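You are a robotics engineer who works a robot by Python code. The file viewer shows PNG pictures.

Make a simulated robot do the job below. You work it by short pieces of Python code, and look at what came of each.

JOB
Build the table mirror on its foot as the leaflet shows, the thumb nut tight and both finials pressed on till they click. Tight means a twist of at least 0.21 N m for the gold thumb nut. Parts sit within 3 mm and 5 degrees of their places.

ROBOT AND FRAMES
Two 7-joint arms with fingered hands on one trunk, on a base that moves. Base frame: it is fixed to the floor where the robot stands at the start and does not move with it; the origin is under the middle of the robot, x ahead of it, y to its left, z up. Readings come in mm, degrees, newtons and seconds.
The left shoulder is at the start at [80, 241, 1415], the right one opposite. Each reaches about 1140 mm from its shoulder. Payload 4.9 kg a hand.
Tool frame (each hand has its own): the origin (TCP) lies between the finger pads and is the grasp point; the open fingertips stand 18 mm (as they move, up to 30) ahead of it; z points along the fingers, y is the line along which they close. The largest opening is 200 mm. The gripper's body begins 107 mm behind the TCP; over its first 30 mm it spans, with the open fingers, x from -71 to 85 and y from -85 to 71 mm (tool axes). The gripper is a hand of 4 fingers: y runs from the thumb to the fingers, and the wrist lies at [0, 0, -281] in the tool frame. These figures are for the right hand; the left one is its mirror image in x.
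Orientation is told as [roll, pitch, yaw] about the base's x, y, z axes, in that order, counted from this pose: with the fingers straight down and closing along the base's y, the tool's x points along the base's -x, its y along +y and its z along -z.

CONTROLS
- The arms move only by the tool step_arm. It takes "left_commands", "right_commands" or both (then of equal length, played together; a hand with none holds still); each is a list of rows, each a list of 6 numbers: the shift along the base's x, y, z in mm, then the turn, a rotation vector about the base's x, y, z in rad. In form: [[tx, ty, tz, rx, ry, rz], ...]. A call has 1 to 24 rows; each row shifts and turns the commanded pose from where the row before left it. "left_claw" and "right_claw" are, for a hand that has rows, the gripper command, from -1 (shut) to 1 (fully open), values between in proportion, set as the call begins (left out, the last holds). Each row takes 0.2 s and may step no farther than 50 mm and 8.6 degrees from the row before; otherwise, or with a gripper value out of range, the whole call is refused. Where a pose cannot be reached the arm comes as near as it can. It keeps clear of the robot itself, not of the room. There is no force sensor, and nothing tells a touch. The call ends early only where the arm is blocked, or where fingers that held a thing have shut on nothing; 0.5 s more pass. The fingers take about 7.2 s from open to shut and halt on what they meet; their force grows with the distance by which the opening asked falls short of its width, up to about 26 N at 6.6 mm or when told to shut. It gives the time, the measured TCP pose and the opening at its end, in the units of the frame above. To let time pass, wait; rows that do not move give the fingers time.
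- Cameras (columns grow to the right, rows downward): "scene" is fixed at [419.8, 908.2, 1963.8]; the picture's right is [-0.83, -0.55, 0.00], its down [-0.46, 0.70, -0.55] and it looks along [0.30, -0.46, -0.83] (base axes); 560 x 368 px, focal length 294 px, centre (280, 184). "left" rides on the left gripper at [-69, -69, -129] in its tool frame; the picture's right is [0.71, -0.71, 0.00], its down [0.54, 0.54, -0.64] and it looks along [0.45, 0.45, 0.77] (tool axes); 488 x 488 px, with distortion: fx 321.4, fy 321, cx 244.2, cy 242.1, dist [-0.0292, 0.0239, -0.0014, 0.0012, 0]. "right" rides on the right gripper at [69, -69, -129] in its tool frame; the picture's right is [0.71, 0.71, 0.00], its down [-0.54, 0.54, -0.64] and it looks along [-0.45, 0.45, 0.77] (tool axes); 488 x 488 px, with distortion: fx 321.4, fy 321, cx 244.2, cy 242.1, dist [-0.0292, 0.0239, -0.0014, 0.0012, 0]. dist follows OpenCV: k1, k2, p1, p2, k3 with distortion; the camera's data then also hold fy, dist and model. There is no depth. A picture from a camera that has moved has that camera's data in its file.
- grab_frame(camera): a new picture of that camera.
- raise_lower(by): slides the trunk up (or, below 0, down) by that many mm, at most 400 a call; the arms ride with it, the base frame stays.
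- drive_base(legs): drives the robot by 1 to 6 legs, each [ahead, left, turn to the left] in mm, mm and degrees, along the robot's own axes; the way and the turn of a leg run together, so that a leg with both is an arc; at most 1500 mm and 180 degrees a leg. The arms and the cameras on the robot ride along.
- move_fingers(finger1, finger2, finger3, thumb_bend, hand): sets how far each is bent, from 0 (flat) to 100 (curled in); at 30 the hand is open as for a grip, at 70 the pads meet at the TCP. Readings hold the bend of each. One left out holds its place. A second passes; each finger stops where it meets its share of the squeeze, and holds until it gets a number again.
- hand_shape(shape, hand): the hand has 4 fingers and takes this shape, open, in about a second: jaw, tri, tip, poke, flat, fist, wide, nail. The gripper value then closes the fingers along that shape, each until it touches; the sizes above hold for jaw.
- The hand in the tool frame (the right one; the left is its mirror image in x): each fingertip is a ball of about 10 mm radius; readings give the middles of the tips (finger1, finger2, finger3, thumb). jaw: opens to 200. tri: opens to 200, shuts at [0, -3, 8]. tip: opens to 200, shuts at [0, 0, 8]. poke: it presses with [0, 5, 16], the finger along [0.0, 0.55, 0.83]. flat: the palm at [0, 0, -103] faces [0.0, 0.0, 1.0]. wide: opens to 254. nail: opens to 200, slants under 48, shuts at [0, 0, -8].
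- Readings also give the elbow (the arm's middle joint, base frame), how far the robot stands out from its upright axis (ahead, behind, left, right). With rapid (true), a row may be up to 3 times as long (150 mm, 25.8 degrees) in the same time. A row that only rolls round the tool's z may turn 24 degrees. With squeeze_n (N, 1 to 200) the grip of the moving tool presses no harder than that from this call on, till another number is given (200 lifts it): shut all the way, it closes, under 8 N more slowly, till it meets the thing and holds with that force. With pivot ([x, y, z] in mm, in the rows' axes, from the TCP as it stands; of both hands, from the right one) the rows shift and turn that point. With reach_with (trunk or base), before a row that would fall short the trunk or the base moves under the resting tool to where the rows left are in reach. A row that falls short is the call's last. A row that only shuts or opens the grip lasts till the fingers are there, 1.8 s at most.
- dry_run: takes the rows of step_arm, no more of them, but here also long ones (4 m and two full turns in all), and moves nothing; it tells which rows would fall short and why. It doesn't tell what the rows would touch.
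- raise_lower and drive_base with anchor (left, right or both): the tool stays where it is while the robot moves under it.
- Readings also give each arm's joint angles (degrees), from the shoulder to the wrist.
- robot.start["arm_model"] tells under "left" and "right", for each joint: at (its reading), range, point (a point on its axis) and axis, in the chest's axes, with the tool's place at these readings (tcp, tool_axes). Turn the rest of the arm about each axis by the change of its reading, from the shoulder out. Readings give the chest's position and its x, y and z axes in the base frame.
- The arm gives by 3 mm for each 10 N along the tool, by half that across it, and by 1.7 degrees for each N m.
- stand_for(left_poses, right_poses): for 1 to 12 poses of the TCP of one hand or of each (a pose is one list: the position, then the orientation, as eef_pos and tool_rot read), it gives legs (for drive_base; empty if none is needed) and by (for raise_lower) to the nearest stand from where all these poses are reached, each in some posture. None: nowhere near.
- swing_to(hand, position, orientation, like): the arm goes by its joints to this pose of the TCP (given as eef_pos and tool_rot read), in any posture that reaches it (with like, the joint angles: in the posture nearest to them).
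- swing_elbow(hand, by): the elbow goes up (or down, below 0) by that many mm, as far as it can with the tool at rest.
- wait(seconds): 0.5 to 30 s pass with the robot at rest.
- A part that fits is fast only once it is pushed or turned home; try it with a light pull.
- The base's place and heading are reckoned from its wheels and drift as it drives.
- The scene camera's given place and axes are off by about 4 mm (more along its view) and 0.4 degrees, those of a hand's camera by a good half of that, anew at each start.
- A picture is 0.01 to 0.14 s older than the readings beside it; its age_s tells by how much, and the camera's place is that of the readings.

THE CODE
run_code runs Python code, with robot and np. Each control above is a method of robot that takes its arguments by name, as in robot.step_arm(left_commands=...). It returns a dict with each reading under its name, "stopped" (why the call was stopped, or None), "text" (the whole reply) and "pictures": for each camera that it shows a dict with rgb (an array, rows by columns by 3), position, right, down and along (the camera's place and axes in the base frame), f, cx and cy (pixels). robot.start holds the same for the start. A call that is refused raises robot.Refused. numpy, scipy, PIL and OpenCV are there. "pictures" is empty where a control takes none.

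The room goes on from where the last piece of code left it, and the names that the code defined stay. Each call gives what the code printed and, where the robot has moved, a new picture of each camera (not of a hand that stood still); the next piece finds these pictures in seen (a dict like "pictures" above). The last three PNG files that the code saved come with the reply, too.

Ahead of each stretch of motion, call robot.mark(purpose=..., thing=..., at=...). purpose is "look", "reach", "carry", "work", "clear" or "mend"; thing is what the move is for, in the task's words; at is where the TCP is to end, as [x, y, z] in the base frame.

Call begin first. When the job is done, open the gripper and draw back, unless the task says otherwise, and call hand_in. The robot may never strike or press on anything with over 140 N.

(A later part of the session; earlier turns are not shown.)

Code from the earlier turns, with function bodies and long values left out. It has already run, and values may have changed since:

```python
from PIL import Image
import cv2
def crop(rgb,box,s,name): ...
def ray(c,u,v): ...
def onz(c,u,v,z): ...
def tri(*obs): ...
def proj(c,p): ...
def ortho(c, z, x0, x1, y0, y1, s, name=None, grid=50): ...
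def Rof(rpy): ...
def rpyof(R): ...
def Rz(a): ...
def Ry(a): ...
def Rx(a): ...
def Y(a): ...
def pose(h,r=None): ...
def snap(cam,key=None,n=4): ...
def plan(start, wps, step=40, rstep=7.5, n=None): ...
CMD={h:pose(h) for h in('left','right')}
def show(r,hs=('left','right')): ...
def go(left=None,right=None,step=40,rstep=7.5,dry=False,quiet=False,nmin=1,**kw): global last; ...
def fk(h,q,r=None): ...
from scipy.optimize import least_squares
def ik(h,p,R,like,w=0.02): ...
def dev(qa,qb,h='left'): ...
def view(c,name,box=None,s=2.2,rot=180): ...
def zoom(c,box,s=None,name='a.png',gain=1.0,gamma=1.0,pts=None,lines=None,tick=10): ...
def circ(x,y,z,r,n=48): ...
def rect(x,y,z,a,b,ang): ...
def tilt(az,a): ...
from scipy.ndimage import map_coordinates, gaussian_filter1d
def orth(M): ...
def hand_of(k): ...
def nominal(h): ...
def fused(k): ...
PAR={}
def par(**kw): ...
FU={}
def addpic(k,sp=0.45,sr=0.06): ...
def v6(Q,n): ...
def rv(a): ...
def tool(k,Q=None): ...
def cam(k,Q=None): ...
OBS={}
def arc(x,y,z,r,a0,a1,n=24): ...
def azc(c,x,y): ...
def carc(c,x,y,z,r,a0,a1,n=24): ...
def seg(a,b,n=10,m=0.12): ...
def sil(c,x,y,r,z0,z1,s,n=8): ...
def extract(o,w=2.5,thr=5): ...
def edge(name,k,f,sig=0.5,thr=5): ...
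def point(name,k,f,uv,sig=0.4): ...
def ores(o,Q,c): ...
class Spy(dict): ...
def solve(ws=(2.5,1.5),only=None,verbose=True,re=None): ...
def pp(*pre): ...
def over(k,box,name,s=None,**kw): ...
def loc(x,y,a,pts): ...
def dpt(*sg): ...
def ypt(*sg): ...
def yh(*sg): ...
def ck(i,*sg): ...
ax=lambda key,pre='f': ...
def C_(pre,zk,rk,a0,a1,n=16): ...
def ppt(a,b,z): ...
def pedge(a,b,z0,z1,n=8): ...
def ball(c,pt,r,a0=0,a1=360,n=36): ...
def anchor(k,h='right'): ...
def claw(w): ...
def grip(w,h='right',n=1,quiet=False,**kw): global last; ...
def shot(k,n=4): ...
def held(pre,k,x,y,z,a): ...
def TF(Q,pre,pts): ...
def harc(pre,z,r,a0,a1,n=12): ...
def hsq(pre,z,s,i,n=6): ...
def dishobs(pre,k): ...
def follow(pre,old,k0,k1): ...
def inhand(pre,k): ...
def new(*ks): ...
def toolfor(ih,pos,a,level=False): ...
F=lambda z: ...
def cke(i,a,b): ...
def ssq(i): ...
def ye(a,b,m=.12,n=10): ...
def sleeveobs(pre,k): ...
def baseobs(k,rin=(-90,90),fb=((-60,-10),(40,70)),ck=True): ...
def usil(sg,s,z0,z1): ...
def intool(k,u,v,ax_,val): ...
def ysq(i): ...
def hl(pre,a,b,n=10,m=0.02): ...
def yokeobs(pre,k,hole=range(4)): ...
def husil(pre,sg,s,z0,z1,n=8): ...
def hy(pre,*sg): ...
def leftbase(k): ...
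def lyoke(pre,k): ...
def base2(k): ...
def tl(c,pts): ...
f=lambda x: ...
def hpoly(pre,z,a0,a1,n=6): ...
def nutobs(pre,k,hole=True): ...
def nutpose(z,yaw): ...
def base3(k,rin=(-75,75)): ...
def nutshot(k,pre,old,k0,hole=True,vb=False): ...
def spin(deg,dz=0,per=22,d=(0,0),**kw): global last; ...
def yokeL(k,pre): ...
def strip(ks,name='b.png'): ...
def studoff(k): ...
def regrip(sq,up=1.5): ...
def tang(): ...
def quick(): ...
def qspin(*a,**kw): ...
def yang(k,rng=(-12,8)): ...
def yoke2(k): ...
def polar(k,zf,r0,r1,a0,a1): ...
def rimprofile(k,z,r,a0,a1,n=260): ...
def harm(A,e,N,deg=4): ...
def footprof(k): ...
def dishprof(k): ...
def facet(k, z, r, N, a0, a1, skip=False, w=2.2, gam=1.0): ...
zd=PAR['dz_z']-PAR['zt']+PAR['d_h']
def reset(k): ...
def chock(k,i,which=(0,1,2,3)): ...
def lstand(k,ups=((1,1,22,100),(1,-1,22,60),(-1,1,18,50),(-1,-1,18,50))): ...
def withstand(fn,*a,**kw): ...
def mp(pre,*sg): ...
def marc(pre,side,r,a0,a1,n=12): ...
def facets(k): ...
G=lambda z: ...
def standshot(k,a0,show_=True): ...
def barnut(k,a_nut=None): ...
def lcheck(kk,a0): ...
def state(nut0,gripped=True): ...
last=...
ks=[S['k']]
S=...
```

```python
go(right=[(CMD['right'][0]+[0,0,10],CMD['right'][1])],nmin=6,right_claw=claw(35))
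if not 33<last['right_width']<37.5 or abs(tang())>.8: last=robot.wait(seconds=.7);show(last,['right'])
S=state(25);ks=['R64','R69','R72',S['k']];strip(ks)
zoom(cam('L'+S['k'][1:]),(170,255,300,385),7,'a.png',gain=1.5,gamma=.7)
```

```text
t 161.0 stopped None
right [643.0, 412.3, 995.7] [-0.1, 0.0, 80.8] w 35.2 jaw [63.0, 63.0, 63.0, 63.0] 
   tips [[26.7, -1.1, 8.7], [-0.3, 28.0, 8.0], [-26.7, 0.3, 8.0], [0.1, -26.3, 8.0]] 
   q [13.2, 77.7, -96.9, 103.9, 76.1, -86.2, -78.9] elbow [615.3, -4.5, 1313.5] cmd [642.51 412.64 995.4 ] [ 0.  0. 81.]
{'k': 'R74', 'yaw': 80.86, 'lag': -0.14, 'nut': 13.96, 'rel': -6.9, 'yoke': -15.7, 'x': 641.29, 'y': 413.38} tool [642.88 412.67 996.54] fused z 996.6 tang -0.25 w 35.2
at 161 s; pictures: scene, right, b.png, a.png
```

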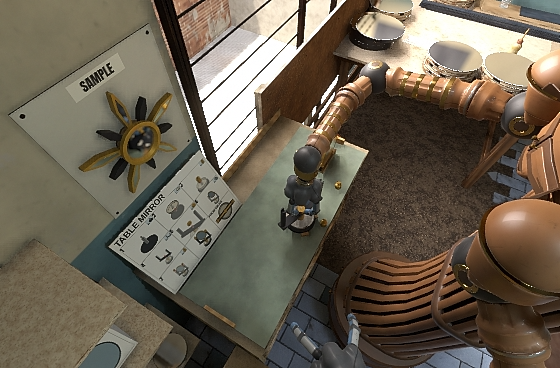

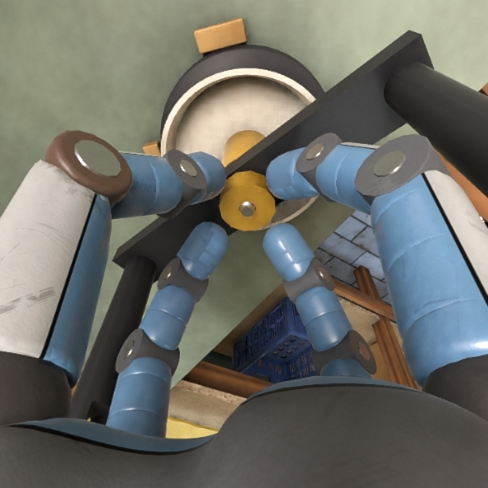

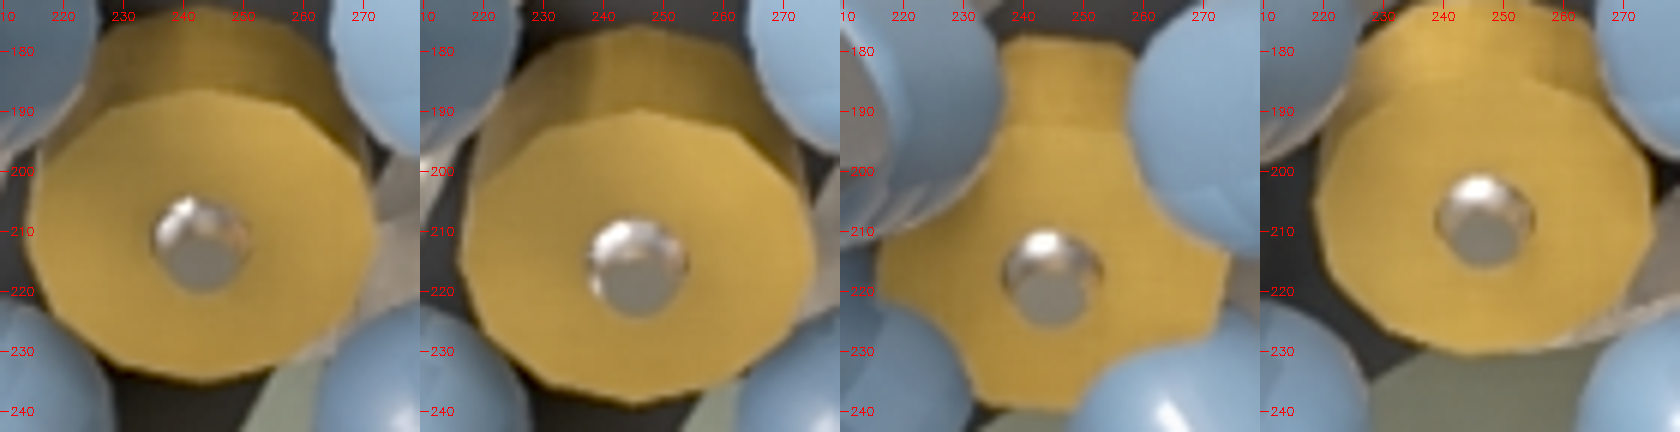

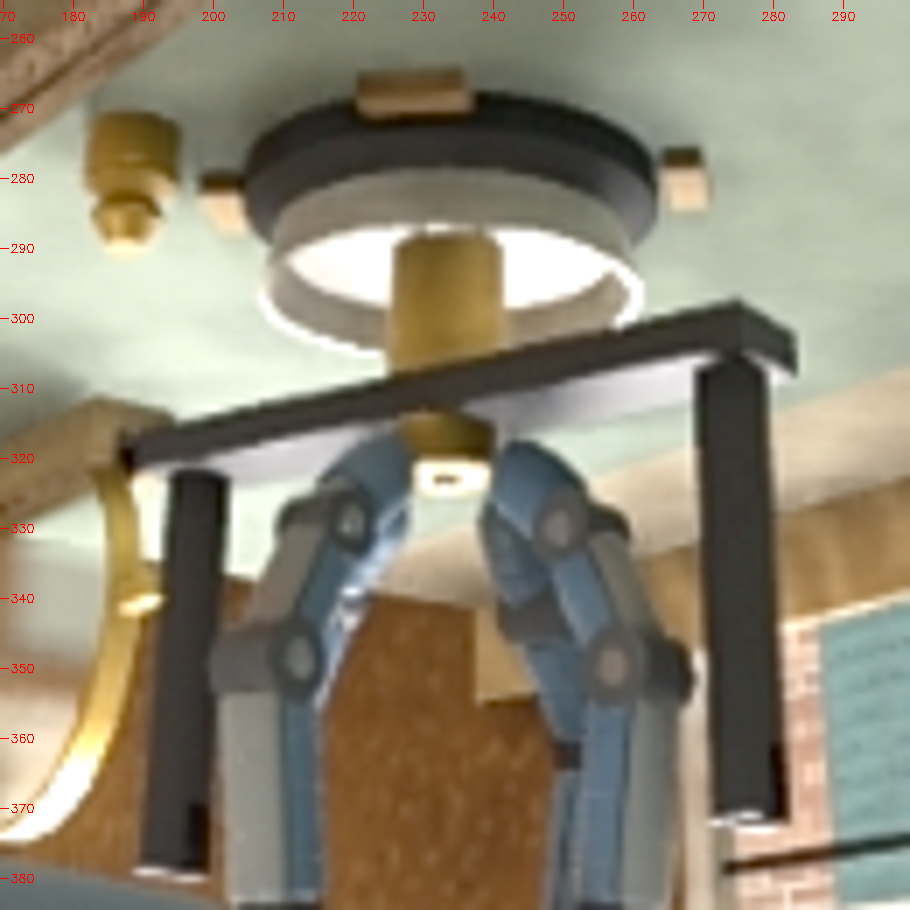

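```python
PAR['st_x'],PAR['st_y']=S['x'],S['y']
for n in list(OBS):
    if int(n.split(':')[0][1:])>=41: del OBS[n]
anchor(S['k'])
go(right=[(G(989.3),Y(74))],step=4)
S=state(14);grip(0,squeeze_n=16,quiet=True);ks=[S['k']]
for i in range(3):
    qspin(15,0,per=7.5);S=state(S['nut']+10);ks.append(S['k'])
    if abs(tang())>3: break
strip(ks);show(last,['right'])
```

```text
t 161.7 stopped None
right [640.4, 412.6, 990.2] [-0.1, 0.0, 74.2] w 35.2 jaw [63.0, 63.0, 63.0, 63.0] 
   tips [[26.7, -1.1, 8.7], [-0.3, 28.0, 8.0], [-26.7, 0.3, 8.0], [0.1, -26.3, 8.0]] 
   q [13.1, 76.5, -96.9, 103.6, 75.2, -86.7, -72.2] elbow [606.2, -0.7, 1304.8] cmd [641.29 413.38 989.3 ] [ 0.  0. 74.]
{'k': 'R75', 'yaw': 74.17, 'lag': 0.17, 'nut': 14.01, 'rel': -0.16, 'yoke': -15.65, 'x': 641.22, 'y': 413.59} tool [640.52 413.08 989.33] fused z 989.5 tang -0.25 w 35.2
{'k': 'R76', 'yaw': 88.69, 'lag': -0.31, 'nut': 14.68, 'rel': -14.0, 'yoke': -15.46, 'x': 641.1, 'y': 413.46} tool [641.16 412.94 988.71] fused z 988.8 tang 2.3 w 23.4
{'k': 'R77', 'yaw': 103.16, 'lag': -0.84, 'nut': 22.09, 'rel': 8.92, 'yoke': -14.84, 'x': 641.59, 'y': 413.93} tool [641.93 413.22 988.65] fused z 988.7 tang 3.27 w 23.2
t 164.7 stopped None
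right [642.4, 412.7, 988.6] [0.0, 0.0, 103.2] w 23.2 jaw [67.0, 66.0, 66.0, 65.0] 
   tips [[18.7, 3.4, 6.7], [-4.2, 21.1, 7.1], [-21.0, -4.8, 8.4], [0.7, -21.2, 8.0]] 
   q [12.9, 78.9, -99.0, 103.7, 76.9, -83.8, -100.8] elbow [616.3, 1.9, 1323.5] cmd [641.29 413.38 989.3 ] [  0.   0. 104.]
at 165 s; pictures: scene, right, b.png
```

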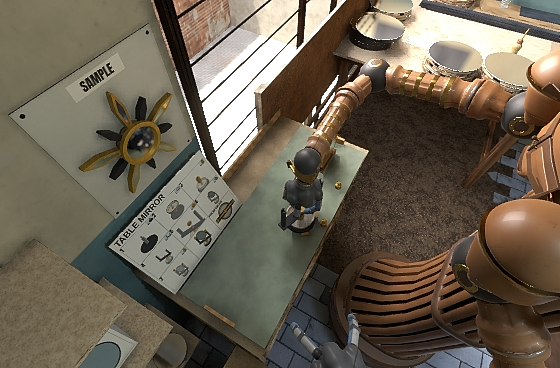

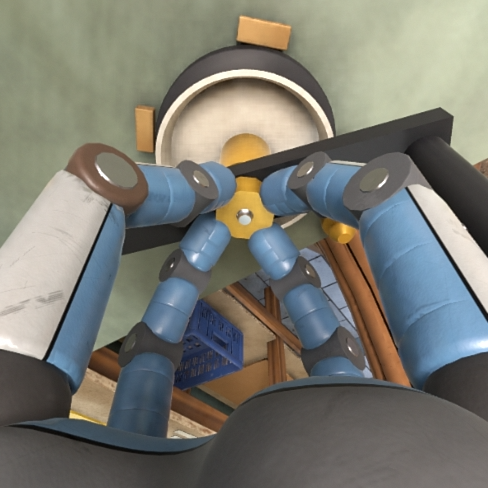

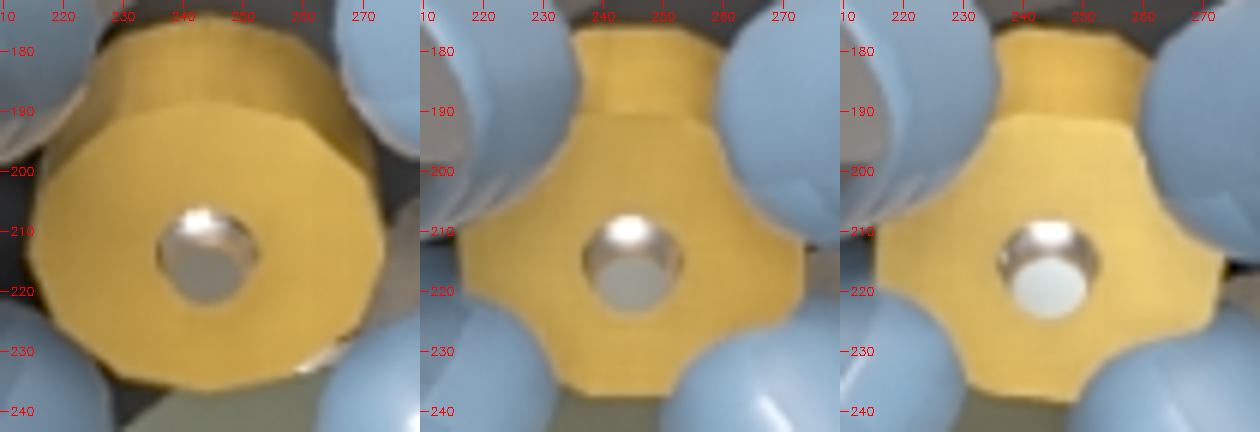

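```python
for i in range(3):
    qspin(13,0,per=13);S=state(S['nut']+13);ks.append(S['k'])
    if abs(tang())>4.5 or tang()<.8: break
strip(ks[-4:]);show(last,['right'])
```

```text
{'k': 'R78', 'yaw': 116.83, 'lag': -0.17, 'nut': 27.98, 'rel': 1.15, 'yoke': -14.7, 'x': 641.28, 'y': 413.77} tool [639.75 415.5  989.1 ] fused z 989.3 tang -2.82 w 24.5
t 165.4 stopped None
right [639.9, 415.3, 988.6] [-0.1, 0.0, 116.8] w 24.5 jaw [65.0, 66.0, 67.0, 65.0] 
   tips [[23.2, -3.1, 7.8], [4.0, 19.5, 7.0], [-17.8, 3.6, 7.2], [-0.6, -21.3, 6.9]] 
   q [12.6, 79.5, -99.5, 103.8, 77.3, -83.2, -114.0] elbow [617.3, 2.9, 1326.4] cmd [641.29 413.38 989.3 ] [  0.   0. 117.]
at 165 s; pictures: scene, right, b.png
```

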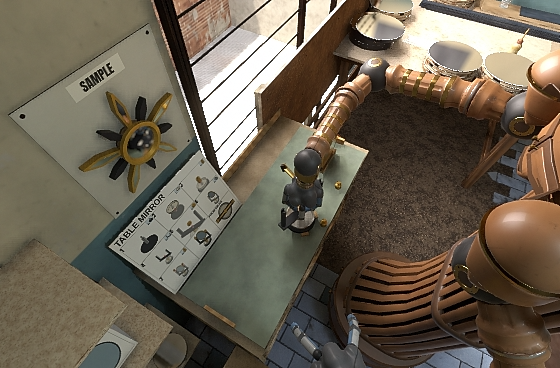

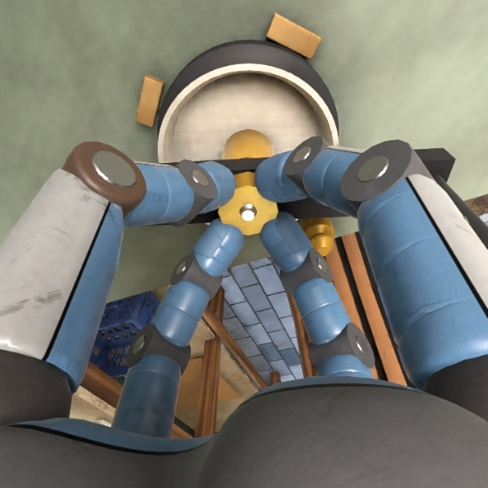

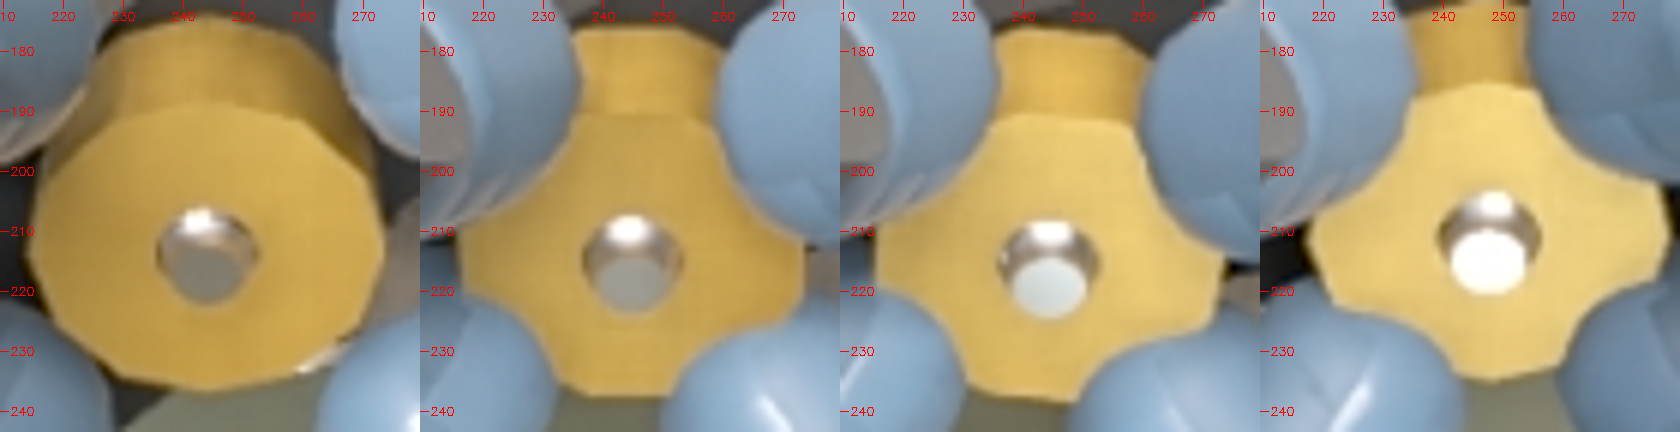

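```python
qspin(24,.5,per=12);S=state(S['nut']+24);ks.append(S['k'])
if abs(S['lag'])<.5 and tang()<1:
    go(right=[(CMD['right'][0]+[0,0,2],CMD['right'][1])],nmin=7,right_claw=claw(60))
    S=state(S['nut']);ks.append(S['k'])
    PAR['fo_x']=PAR['do_x']=S['x'];PAR['fo_y']=PAR['do_y']=S['y'];facets(S['k'])
strip(ks[-4:])
```

```text
{'k': 'R79', 'yaw': 140.99, 'lag': -0.01, 'nut': 20.28, 'rel': -0.72, 'yoke': -14.83, 'x': 641.2, 'y': 413.62} tool [639.14 414.29 988.93] fused z 989.0 tang -1.98 w 24.5
t 168.8 stopped None
right [641.7, 413.6, 990.3] [0.0, 0.0, 140.9] w 58.5 jaw [58.0, 58.0, 58.0, 58.0] 
   tips [[39.4, -0.5, 7.7], [-0.4, 40.0, 7.9], [-40.7, -0.3, 7.9], [0.0, -38.4, 7.6]] 
   q [12.4, 81.3, -100.7, 103.6, 78.9, -81.6, -138.0] elbow [618.6, 0.8, 1343.6] cmd [641.29 413.38 991.8 ] [  0.   0. 141.]
{'k': 'R80', 'yaw': 140.92, 'lag': -0.08, 'nut': 19.84, 'rel': -1.08, 'yoke': -14.88, 'x': 641.14, 'y': 413.55} tool [641.46 413.4  991.43] fused z 991.6 tang 0.05 w 58.5
foot (0.054, 3.25) (0.055, 3.38) [0.1  3.21] (0.03, 1.7)
dish (0.011, 3.23) (0.01, 3.72) [0.02 3.05]
at 169 s; pictures: scene, right, b.png
```

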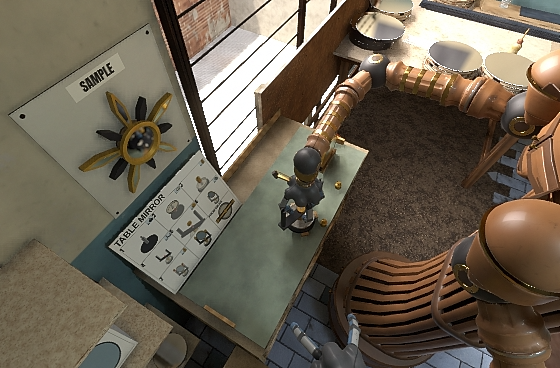

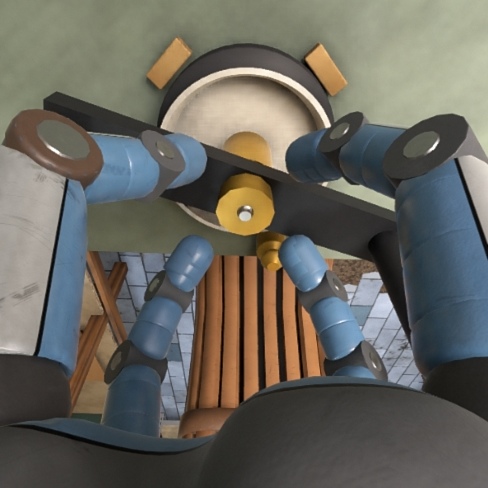

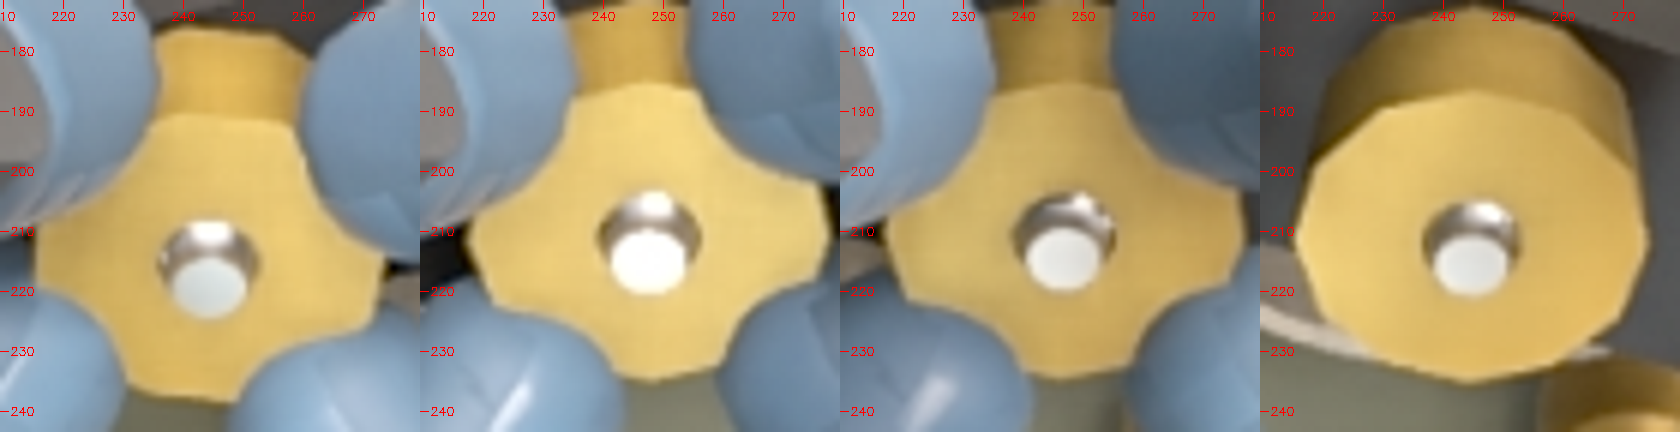

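```python
def footangle(k,x,y):
    o=(PAR['f_x'],PAR['f_y']);PAR['f_x'],PAR['f_y']=x,y
    try:
        for it in range(3):
            c=cam(k);az=azc(c,PAR['f_x'],PAR['f_y']);A=az+np.linspace(-50,50,200)
            ob=dict(k=k,f=lambda Q,c:arc(Q['f_x'],Q['f_y'],Q['zt'],Q['f_r'],A[0],A[-1],200));extract(ob,1.6,8)
            m=ob['ok']&(np.abs((A-PAR['c_a']+45)%90-45)>18);pts=np.array([onz(c,*uv,PAR['zt']) for uv in ob['uv'][m]])
            rr=np.hypot(pts[:,0]-PAR['f_x'],pts[:,1]-PAR['f_y'])-PAR['f_r'];M=np.stack([np.cos(np.radians(A[m])),np.sin(np.radians(A[m]))],1)
            d=least_squares(lambda d:M@d-rr,[0,0],loss='soft_l1',f_scale=.08).x;PAR['f_x']+=d[0];PAR['f_y']+=d[1]
        return k,round(PAR['f_x'],2),round(PAR['f_y'],2),facet(k,0,PAR['f_r'],48,-50,50,True,1.6),np.round(harm(*footprof(k),48),2)
    finally: PAR['f_x'],PAR['f_y']=o
for kk,x,y in[(a,641.6,414.4) for a in('R10','R14','R20','R21','R24','R28','R47')]+[('R63',642,412.6),('R69',642,412.5),('R74',641.3,413.4),('R78',641.3,413.6),('R79',641.2,413.6),('R80',641.2,413.6)]: print(*footangle(kk,x,y))
robot.mark(purpose='mend',thing='yoke',at=[641.3,413.5,992])
qspin(10,0,per=3.4);S=state(20)
for i in range(6):
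    if S['yoke']>-14.2 or S['lag']<-.5: break
    qspin(2,0,per=1);S=state(20)
```

```text
R10 641.68 414.32 (0.035, 3.3) [0.11 3.73]
R14 641.7 414.45 (0.052, 3.62) [0.1  3.83]
R20 641.79 414.37 (0.049, 3.56) [0.09 3.83]
R21 641.81 414.35 (0.041, 3.27) [0.1  3.69]
R24 641.71 414.33 (0.069, 3.34) [0.11 3.24]
R28 641.78 414.28 (0.045, 3.65) [0.05 3.77]
R47 641.75 414.28 (0.048, 3.56) [0.09 3.39]
R63 641.69 412.66 (0.053, 2.57) [0.08 2.66]
R69 642.02 412.93 (0.066, 2.99) [0.11 3.1 ]
R74 640.83 413.86 (0.055, 3.04) [0.07 3.22]
R78 640.82 413.85 (0.041, 3.1) [0.07 2.54]
R79 640.77 413.56 (0.055, 3.24) [0.13 3.16]
R80 640.75 413.53 (0.053, 3.31) [0.08 3.3 ]
{'k': 'R81', 'yaw': 150.72, 'lag': -0.28, 'nut': 19.64, 'rel': -11.08, 'yoke': -14.89, 'x': 641.13, 'y': 413.61} tool [641.4  413.64 991.59] fused z 991.7 tang 0.05 w 58.5
{'k': 'R82', 'yaw': 152.9, 'lag': -0.1, 'nut': 20.12, 'rel': -12.78, 'yoke': -15.01, 'x': 641.33, 'y': 413.65} tool [641.72 413.38 990.17] fused z 990.0 tang 0.05 w 58.5
{'k': 'R83', 'yaw': 155.08, 'lag': 0.08, 'nut': 19.63, 'rel': 14.55, 'yoke': -14.5, 'x': 641.4, 'y': 413.56} tool [641.27 413.3  990.18] fused z 989.9 tang 0.05 w 58.5
{'k': 'R84', 'yaw': 156.5, 'lag': -0.5, 'nut': 21.35, 'rel': 14.85, 'yoke': -13.08, 'x': 641.05, 'y': 413.82} tool [641.23 413.21 991.43] fused z 991.3 tang -0.12 w 60.5
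at 172 s; pictures: scene, right
```

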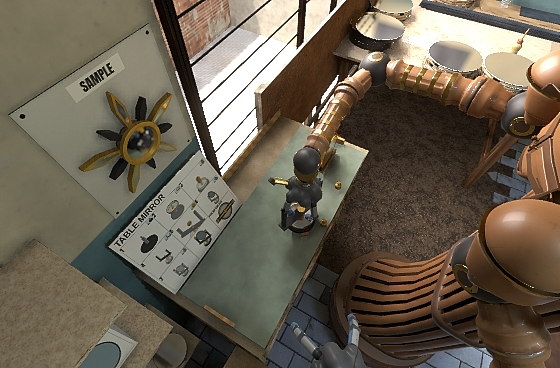

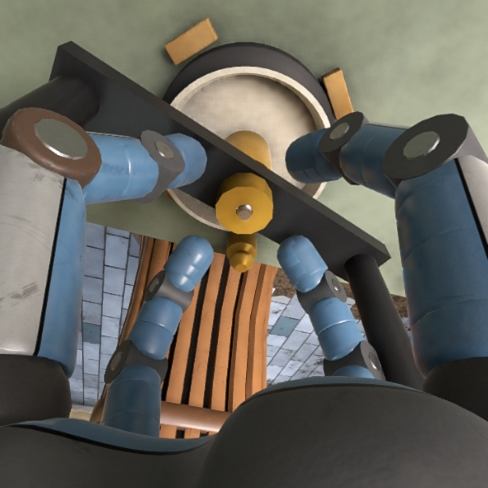

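```python
for kk in('R81','R82','R83','R84'):
    print(*footangle(kk,641,413.6))
    o=(PAR['f_x'],PAR['f_y']);PAR['f_x'],PAR['f_y']=641.2,413.6;print('   dish',facet(kk,zd,PAR['d_r'],64,-55,45,w=1.6),facet(kk,zd,PAR['d_ri'],64,-55,45,w=1.6));PAR['f_x'],PAR['f_y']=o
strip(['R81','R82','R83','R84']);show(last,['right'])
```

```text
R81 640.69 413.58 (0.032, 2.7) [0.07 2.79]
   dish (0.021, 3.23) (0.023, 2.9)
R82 640.82 413.57 (0.06, 3.43) [0.12 3.61]
   dish (0.012, 3.27) (0.007, 3.42)
R83 640.86 413.44 (0.041, 3.04) [0.05 3.29]
   dish (0.018, 3.05) (0.008, 3.34)
R84 640.55 413.72 (0.047, 2.74) [0.06 3.04]
   dish (0.03, 3.54) (0.018, 3.4)
t 172.3 stopped None
right [641.7, 413.1, 990.7] [0.3, -0.1, 156.5] w 60.5 jaw [58.0, 58.0, 58.0, 58.0] 
   tips [[39.4, -0.5, 7.7], [0.3, 39.4, 8.2], [-40.7, -0.3, 7.9], [0.0, -38.4, 7.6]] 
   q [12.1, 82.5, -101.6, 103.5, 80.0, -80.7, -153.5] elbow [619.0, 2.8, 1346.7] cmd [641.29 413.38 991.8 ] [  0.   0. 157.]
at 172 s; pictures: b.png
```

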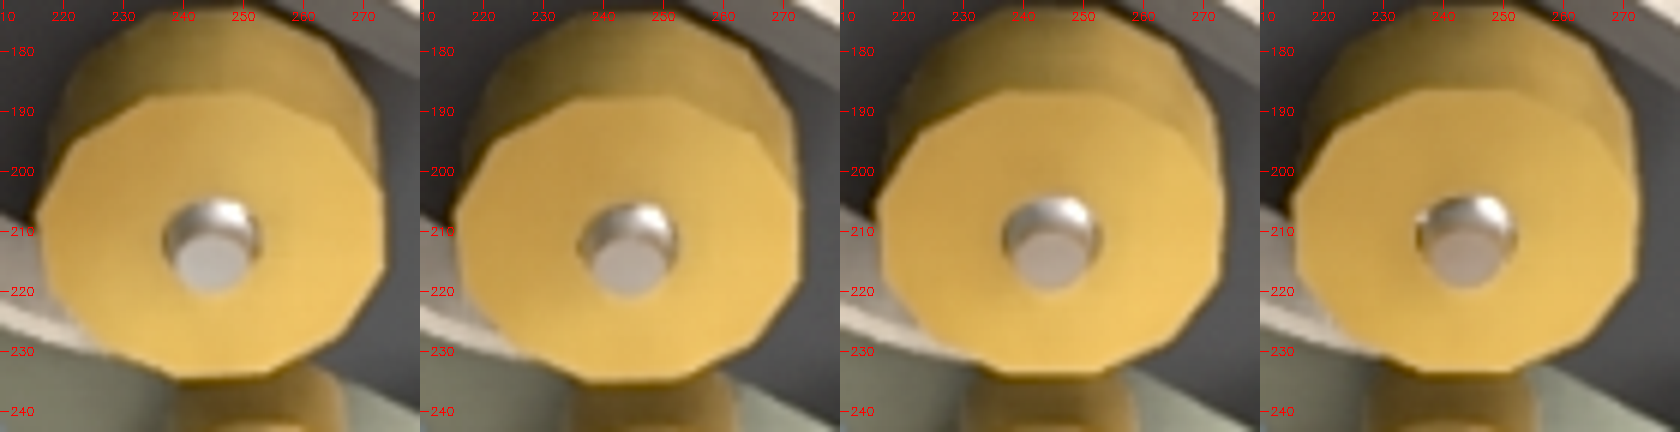

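```python
qspin(1.8,0,per=.9);S=state(23);print(*footangle(S['k'],641,413.6))
if -12.3<S['yoke']<-10.3:
    robot.mark(purpose='work',thing='thumb nut',at=[641.2,413.6,989.5])
    PAR['st_x'],PAR['st_y']=S['x'],S['y'];anchor(S['k']);yw=120+S['nut']+2
    go(right=[(G(991),Y(yw))],nmin=6,right_claw=claw(35),quiet=True)
    go(right=[(G(989.4),Y(yw))],quiet=True)
    S=state(23);print(*footangle(S['k'],641,413.6));strip([S['k']])
```

```text
{'k': 'R85', 'yaw': 158.43, 'lag': -0.37, 'nut': 22.95, 'rel': 14.52, 'yoke': -11.06, 'x': 641.47, 'y': 413.17} tool [641.21 412.56 992.09] fused z 992.2 tang -0.28 w 59.1
R85 641.06 413.16 (0.033, 3.34) [0.04 3.11]
{'k': 'R86', 'yaw': 145.07, 'lag': 0.12, 'nut': 21.3, 'rel': -3.77, 'yoke': -12.24, 'x': 641.18, 'y': 413.44} tool [641.06 413.96 990.23] fused z 990.4 tang -0.15 w 33.8
R86 640.77 413.47 (0.063, 2.86) [0.15 2.93]
at 175 s; pictures: scene, right, b.png
```

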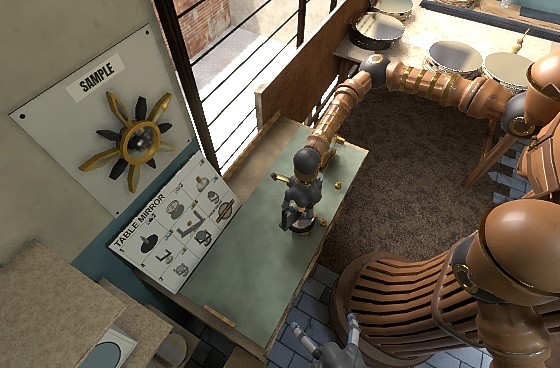

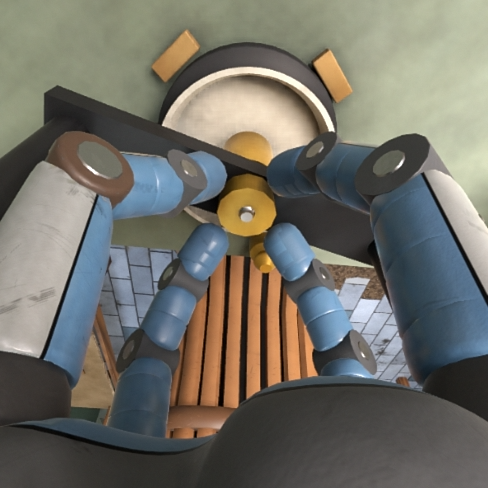

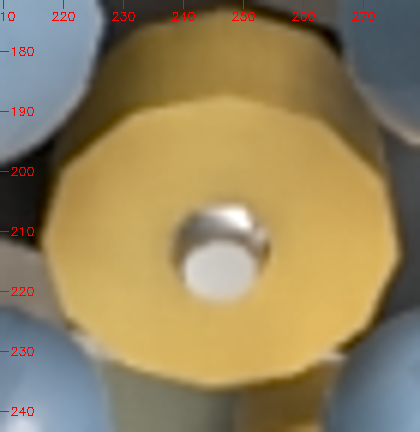

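```python
c=cam('R10');az=azc(c,PAR['f_x'],PAR['f_y']);D=np.hypot(*(c['position'][:2]-[PAR['f_x'],PAR['f_y']]));print(az,D)
e=np.array([-np.sin(np.radians(az)),np.cos(np.radians(az)),0]);s_=np.arange(-12,12,.025);zz=np.arange(75,22,-.1)
pts=np.array([PAR['f_x'],PAR['f_y'],PAR['zt']])+s_[None,:,None]*e+zz[:,None,None]*np.array([0,0,1.]);uv=proj(c,pts.reshape(-1,3)).astype(np.float32).reshape(len(zz),len(s_),2)
im=cv2.remap(c['rgb'],uv[...,0],uv[...,1],cv2.INTER_CUBIC);Image.fromarray(im).save('a.png')
for z0,z1 in((35,45),(45,55),(55,62),(62,72)):
    pr=im[(zz>z0)&(zz<z1)].astype(float).mean((0,2));g=gaussian_filter1d(pr,5,order=1)*40
    print(z0,z1,[(round(float(s_[i]),2),int(g[i])) for i in range(1,len(g)-1) if abs(g[i])>6 and abs(g[i])>=abs(g[i-1]) and abs(g[i])>abs(g[i+1])])
def topview(k,z): return ortho(cam(k),PAR['zt']+z,PAR['f_x']-11,PAR['f_x']+11,PAR['f_y']-11,PAR['f_y']+11,18,None,0)
ims=[topview(k,75.3) for k in('R9','R10','R16','R23','R24')];h=min(i.shape[0] for i in ims)
Image.fromarray((255*(np.hstack([i[:h] for i in ims])/255.)**.7).astype(np.uint8)).save('b.png')
for k in('R23','R24'):
    out=[]
    for i in(1,3,2):
        n=40;o=dict(k=k,f=lambda Q,c:loc(Q['f_x'],Q['f_y'],2.5+90*i,seg([6.3,-5.4,Q['zt']+75.3],[6.3,5.4,Q['zt']+75.3],n,0)));extract(o,1.6,25)
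        q=np.array([onz(cam(k),*uv,PAR['zt']+75.3) for uv in o['uv']])-[PAR['f_x'],PAR['f_y'],0];q=q@Rz(90*i);m=o['ok']&((abs(q[:,1])>4.3) if i==2 else True)
        out.append(round(float(-np.degrees(np.arctan(np.polyfit(q[m,1],q[m,0],1)[0]))),2))
    print(k,out)
```

```text
-58.79359371705789 94.33784343296975
35 45 [(-11.52, -33), (-10.25, -18), (-9.35, 103), (-8.4, -6), (2.48, -44), (3.28, 14), (8.83, 40)]
45 55 [(-11.7, -11), (-10.22, -12), (-9.35, 68), (2.4, -51), (3.13, 16), (4.0, 15), (7.9, -7), (8.78, 59)]
55 62 [(-10.15, -6), (-9.3, 47), (-8.62, -15), (2.35, -45), (3.88, 16), (7.88, -8), (8.75, 71)]
62 72 [(-9.37, 50), (-8.8, -26), (-6.77, -7), (-3.82, -7), (-3.12, -7), (0.48, -11), (1.83, -13), (2.78, 10), (3.3, -29), (3.88, 19), (5.13, 11), (6.28, 7), (7.95, -8), (8.7, 68), (9.43, -8)]
R23 [3.6, 1.66, 4.25]
R24 [3.47, 2.09, 3.5]
at 175 s; pictures: a.png, b.png
```

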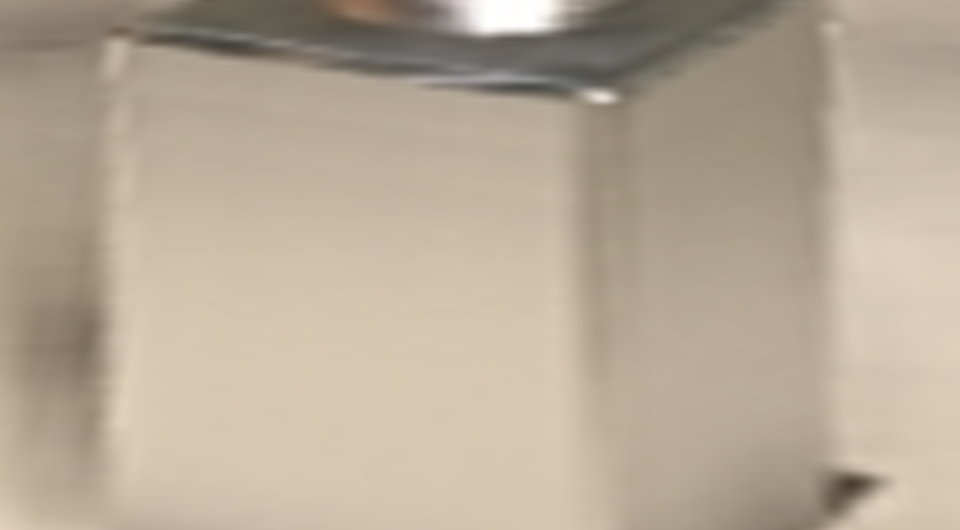

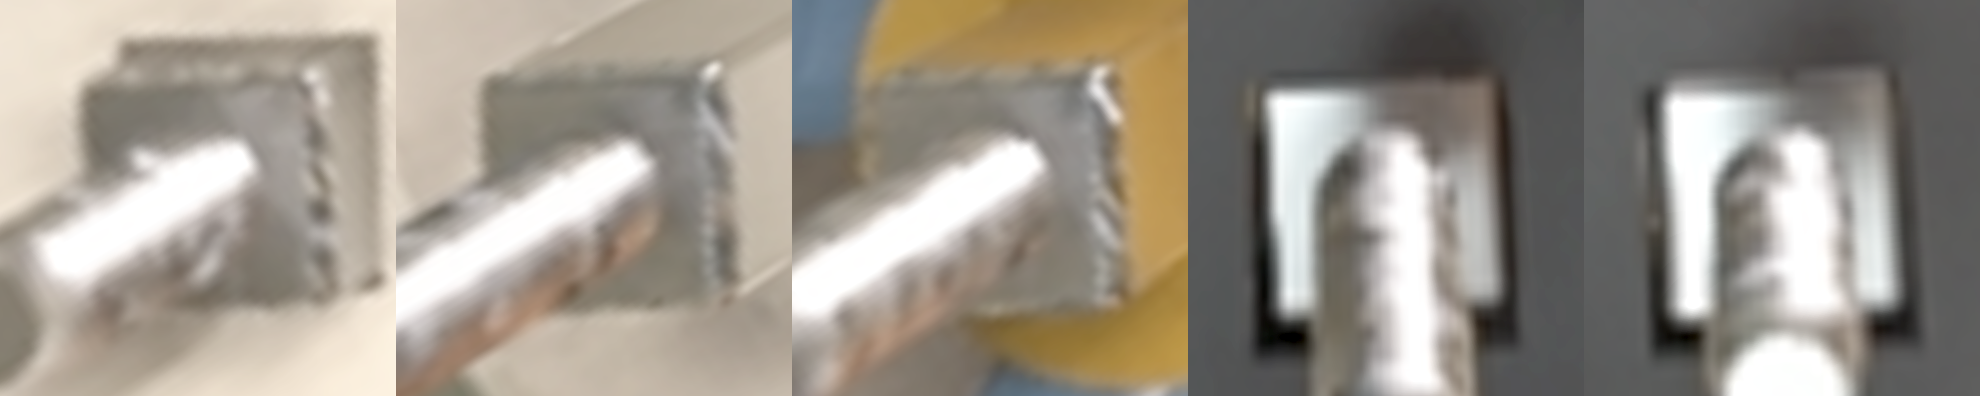

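```python
go(right=[(CMD['right'][0]+[0,-.3,-.5],CMD['right'][1])],nmin=3,right_claw=-1,squeeze_n=16,quiet=True)
tot=0;ks=[S['k']]
for st in(20,20,15):
    n0=S['nut'];qspin(-st,0,per=10);S=state(n0-st*.8);ks.append(S['k']);d=(S['nut']-n0+st*.7+15)%30-15-st*.7;tot+=d;print('   nut turned',round(tot,1))
    if S['yoke']<-13.4 or tang()<-3: break
strip(ks[-4:]);print(*footangle(S['k'],641,413.6))
```

```text
{'k': 'R87', 'yaw': 125.3, 'lag': 0.36, 'nut': 4.47, 'rel': -0.83, 'yoke': -13.05, 'x': 641.1, 'y': 413.48} tool [640.76 414.28 988.96] fused z 989.0 tang -0.4 w 22.1
   nut turned -16.8
{'k': 'R88', 'yaw': 105.42, 'lag': 0.47, 'nut': 15.95, 'rel': 0.53, 'yoke': -13.98, 'x': 640.92, 'y': 413.18} tool [640.94 413.73 988.68] fused z 988.8 tang -0.4 w 22.1
   nut turned -35.4
R88 640.47 413.43 (0.035, 2.85) [0.06 2.82]
at 178 s; pictures: scene, right, b.png
```

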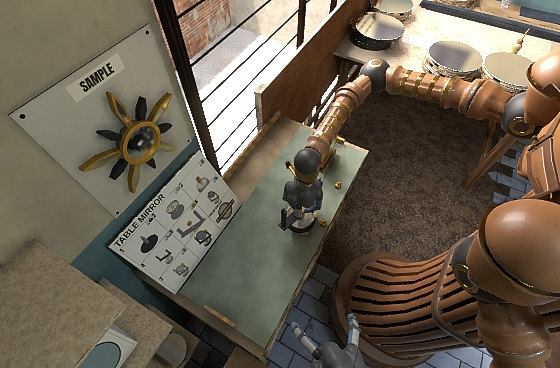

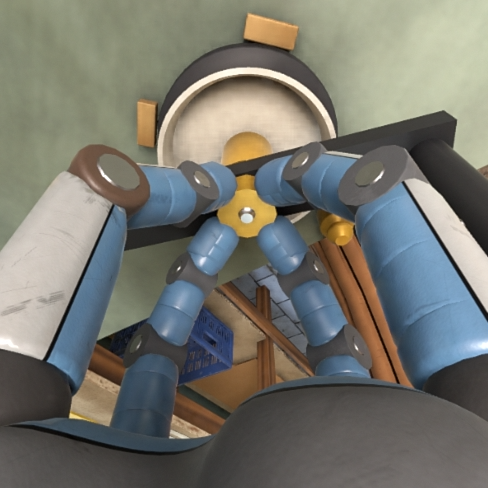

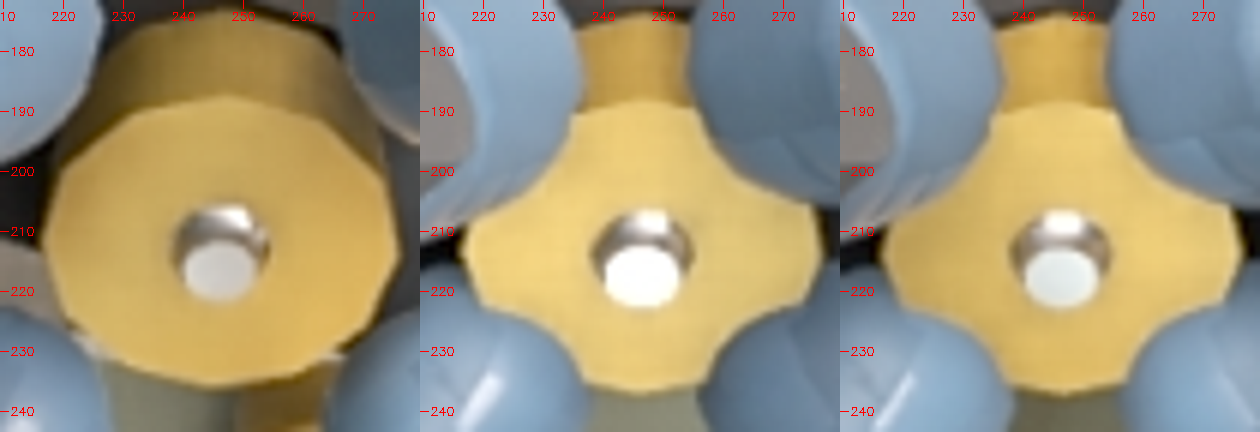

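```python
robot.mark(purpose='mend',thing='yoke',at=[641.2,413.5,992])
go(right=[(CMD['right'][0]+[0,0,3],CMD['right'][1])],nmin=7,right_claw=claw(60),quiet=True)
S=state(16)
qspin(48,0,per=12);qspin(5.5,0,per=1.4);S=state(19);print(*footangle(S['k'],641,413.6))
if S['yoke']<-11.2 and S['lag']>-.8:
    qspin(min(2.5,-10.5-S['yoke']),0,per=1);S=state(20);print(*footangle(S['k'],641,413.6))
```

```text
{'k': 'R89', 'yaw': 105.12, 'lag': 0.17, 'nut': 16.62, 'rel': 1.51, 'yoke': -13.63, 'x': 640.89, 'y': 413.27} tool [641.5  413.06 990.94] fused z 991.3 tang 0.2 w 60.5
{'k': 'R90', 'yaw': 157.99, 'lag': -0.45, 'nut': 18.86, 'rel': 10.87, 'yoke': -11.79, 'x': 641.61, 'y': 412.95} tool [642.5  413.11 991.85] fused z 992.1 tang 0.12 w 60.1
R90 641.25 413.0 (0.049, 3.09) [0.09 3.16]
{'k': 'R91', 'yaw': 158.99, 'lag': -0.74, 'nut': 19.54, 'rel': 10.55, 'yoke': -10.99, 'x': 641.64, 'y': 413.09} tool [642.11 413.08 990.91] fused z 990.8 tang 0.22 w 58.9
R91 641.14 413.04 (0.047, 3.3) [0.08 3.63]
at 184 s; pictures: scene, right
```

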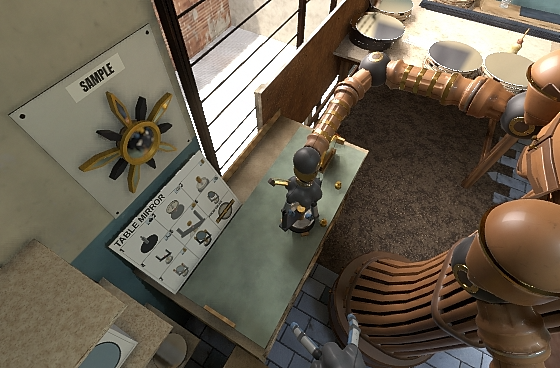

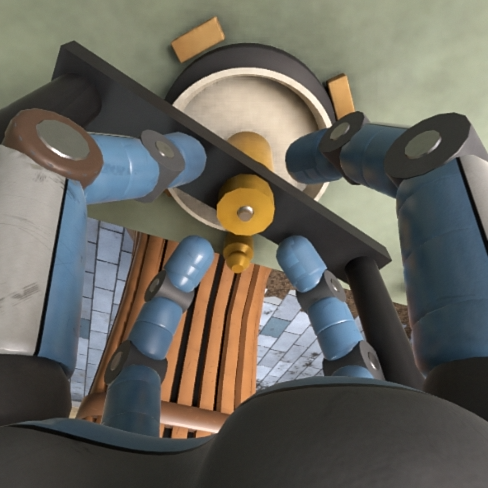

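```python
robot.mark(purpose='work',thing='thumb nut',at=[641.3,413.3,990])
PAR['st_x'],PAR['st_y']=641.3,413.3;anchor(S['k']);yw=120+S['nut']+1
go(right=[(G(991.5),Y(yw))],nmin=6,right_claw=claw(35),quiet=True)
go(right=[(G(990.2),Y(yw))],quiet=True)
S=state(18);print(*footangle(S['k'],641,413.6));ks=[S['k']]
dz=990.1-FU[S['k']][0][2]
go(right=[(CMD['right'][0]+[0,0,float(np.clip(dz,-1,1))],CMD['right'][1])],nmin=3,right_claw=-1,squeeze_n=16,quiet=True)
tot=0
for st in(12,10,8):
    n0=S['nut'];qspin(-st,0,per=6);S=state(n0-st*.6);ks.append(S['k']);d=(S['nut']-n0+st*.7+15)%30-15-st*.7;tot+=d;print('   nut turned',round(tot,1))
    if S['yoke']<-14 or tang()<-2.2 or S['lag']>.9: break
strip(ks[-4:]);print(*footangle(S['k'],641,413.6));show(last,['right'])
```

```text
{'k': 'R92', 'yaw': 141.82, 'lag': 1.29, 'nut': 17.79, 'rel': -4.03, 'yoke': -11.99, 'x': 641.18, 'y': 413.45} tool [639.97 413.77 990.26] fused z 990.4 tang 0.27 w 34.6
R92 640.73 413.51 (0.025, 3.58) [0.04 3.59]
{'k': 'R93', 'yaw': 129.96, 'lag': 1.42, 'nut': 16.79, 'rel': 6.82, 'yoke': -12.74, 'x': 641.32, 'y': 413.48} tool [640.06 413.92 988.81] fused z 988.6 tang -1.48 w 25.9
   nut turned -1.0
R93 640.88 413.39 (0.042, 3.46) [0.1  3.27]
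t 188.6 stopped None
right [640.3, 412.4, 988.8] [0.1, 0.5, 129.9] w 25.9 jaw [65.0, 66.0, 66.0, 65.0] 
   tips [[21.7, -1.2, 7.9], [1.8, 21.2, 8.3], [-21.3, 2.3, 7.1], [-0.6, -21.9, 7.7]] 
   q [12.2, 80.7, -100.4, 103.7, 78.1, -82.6, -126.8] elbow [618.1, 2.1, 1335.3] cmd [641.3  413.3  989.94] [  0.     0.   128.54]
at 189 s; pictures: scene, right, b.png
```

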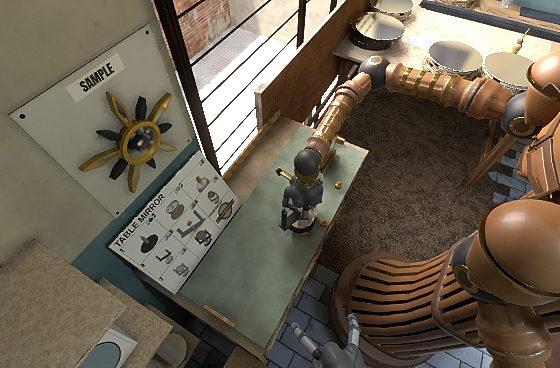

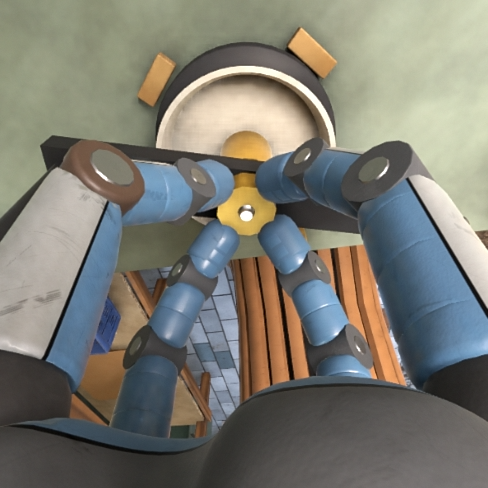

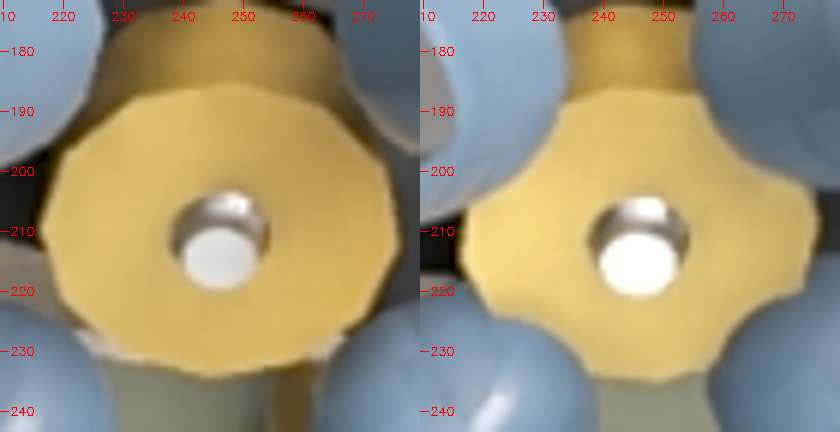

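```python
CMD['right']=(CMD['right'][0],Rz(1.15)@CMD['right'][1])
for st in(8,7,6,5,5):
    n0=S['nut'];qspin(-st,0,per=4);S=state(n0-st*.6);ks.append(S['k']);d=(S['nut']-n0+st*.7+15)%30-15-st*.7;tot+=d;print('   nut turned',round(tot,1))
    if S['yoke']<-15.5 or tang()<-3.5 or (S['lag']>.9 and tot<-8) or tot<-26: break
strip(ks[-4:]);print(*footangle(S['k'],641,413.6));show(last,['right'])
```

```text
{'k': 'R94', 'yaw': 122.05, 'lag': 0.36, 'nut': 14.51, 'rel': 12.46, 'yoke': -13.01, 'x': 641.2, 'y': 413.47} tool [640.22 413.21 989.2 ] fused z 989.1 tang -1.57 w 25.9
   nut turned -3.3
{'k': 'R95', 'yaw': 115.31, 'lag': 0.62, 'nut': 8.17, 'rel': 12.86, 'yoke': -13.52, 'x': 641.08, 'y': 413.53} tool [640.53 413.68 989.67] fused z 989.8 tang 0.7 w 25.9
   nut turned -9.6
{'k': 'R96', 'yaw': 109.1, 'lag': 0.41, 'nut': 2.81, 'rel': 13.71, 'yoke': -14.18, 'x': 640.88, 'y': 413.36} tool [640.59 413.65 989.83] fused z 990.0 tang 0.52 w 25.9
   nut turned -15.0
{'k': 'R97', 'yaw': 104.13, 'lag': 0.44, 'nut': 1.85, 'rel': -12.28, 'yoke': -14.37, 'x': 641.11, 'y': 413.6} tool [640.63 413.94 990.04] fused z 990.4 tang 0.1 w 25.4
   nut turned -15.9
{'k': 'R98', 'yaw': 99.36, 'lag': 0.67, 'nut': 29.93, 'rel': -9.43, 'yoke': -14.51, 'x': 641.06, 'y': 413.42} tool [640.43 413.89 989.59] fused z 989.7 tang -0.52 w 25.4
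   nut turned -17.9
R98 640.64 413.64 (0.048, 2.49) [0.08 2.84]
t 193.0 stopped None
right [640.4, 414.0, 990.6] [-0.2, 0.7, 99.4] w 25.4 jaw [66.0, 66.0, 66.0, 65.0] 
   tips [[20.9, -1.8, 7.2], [0.6, 19.9, 7.2], [-19.3, 0.0, 7.0], [0.3, -20.6, 6.5]] 
   q [12.4, 78.7, -98.7, 103.6, 76.5, -84.8, -96.6] elbow [615.8, 4.6, 1323.8] cmd [641.3  413.3  989.94] [ 0.    0.   98.69]
at 193 s; pictures: scene, right, b.png
```

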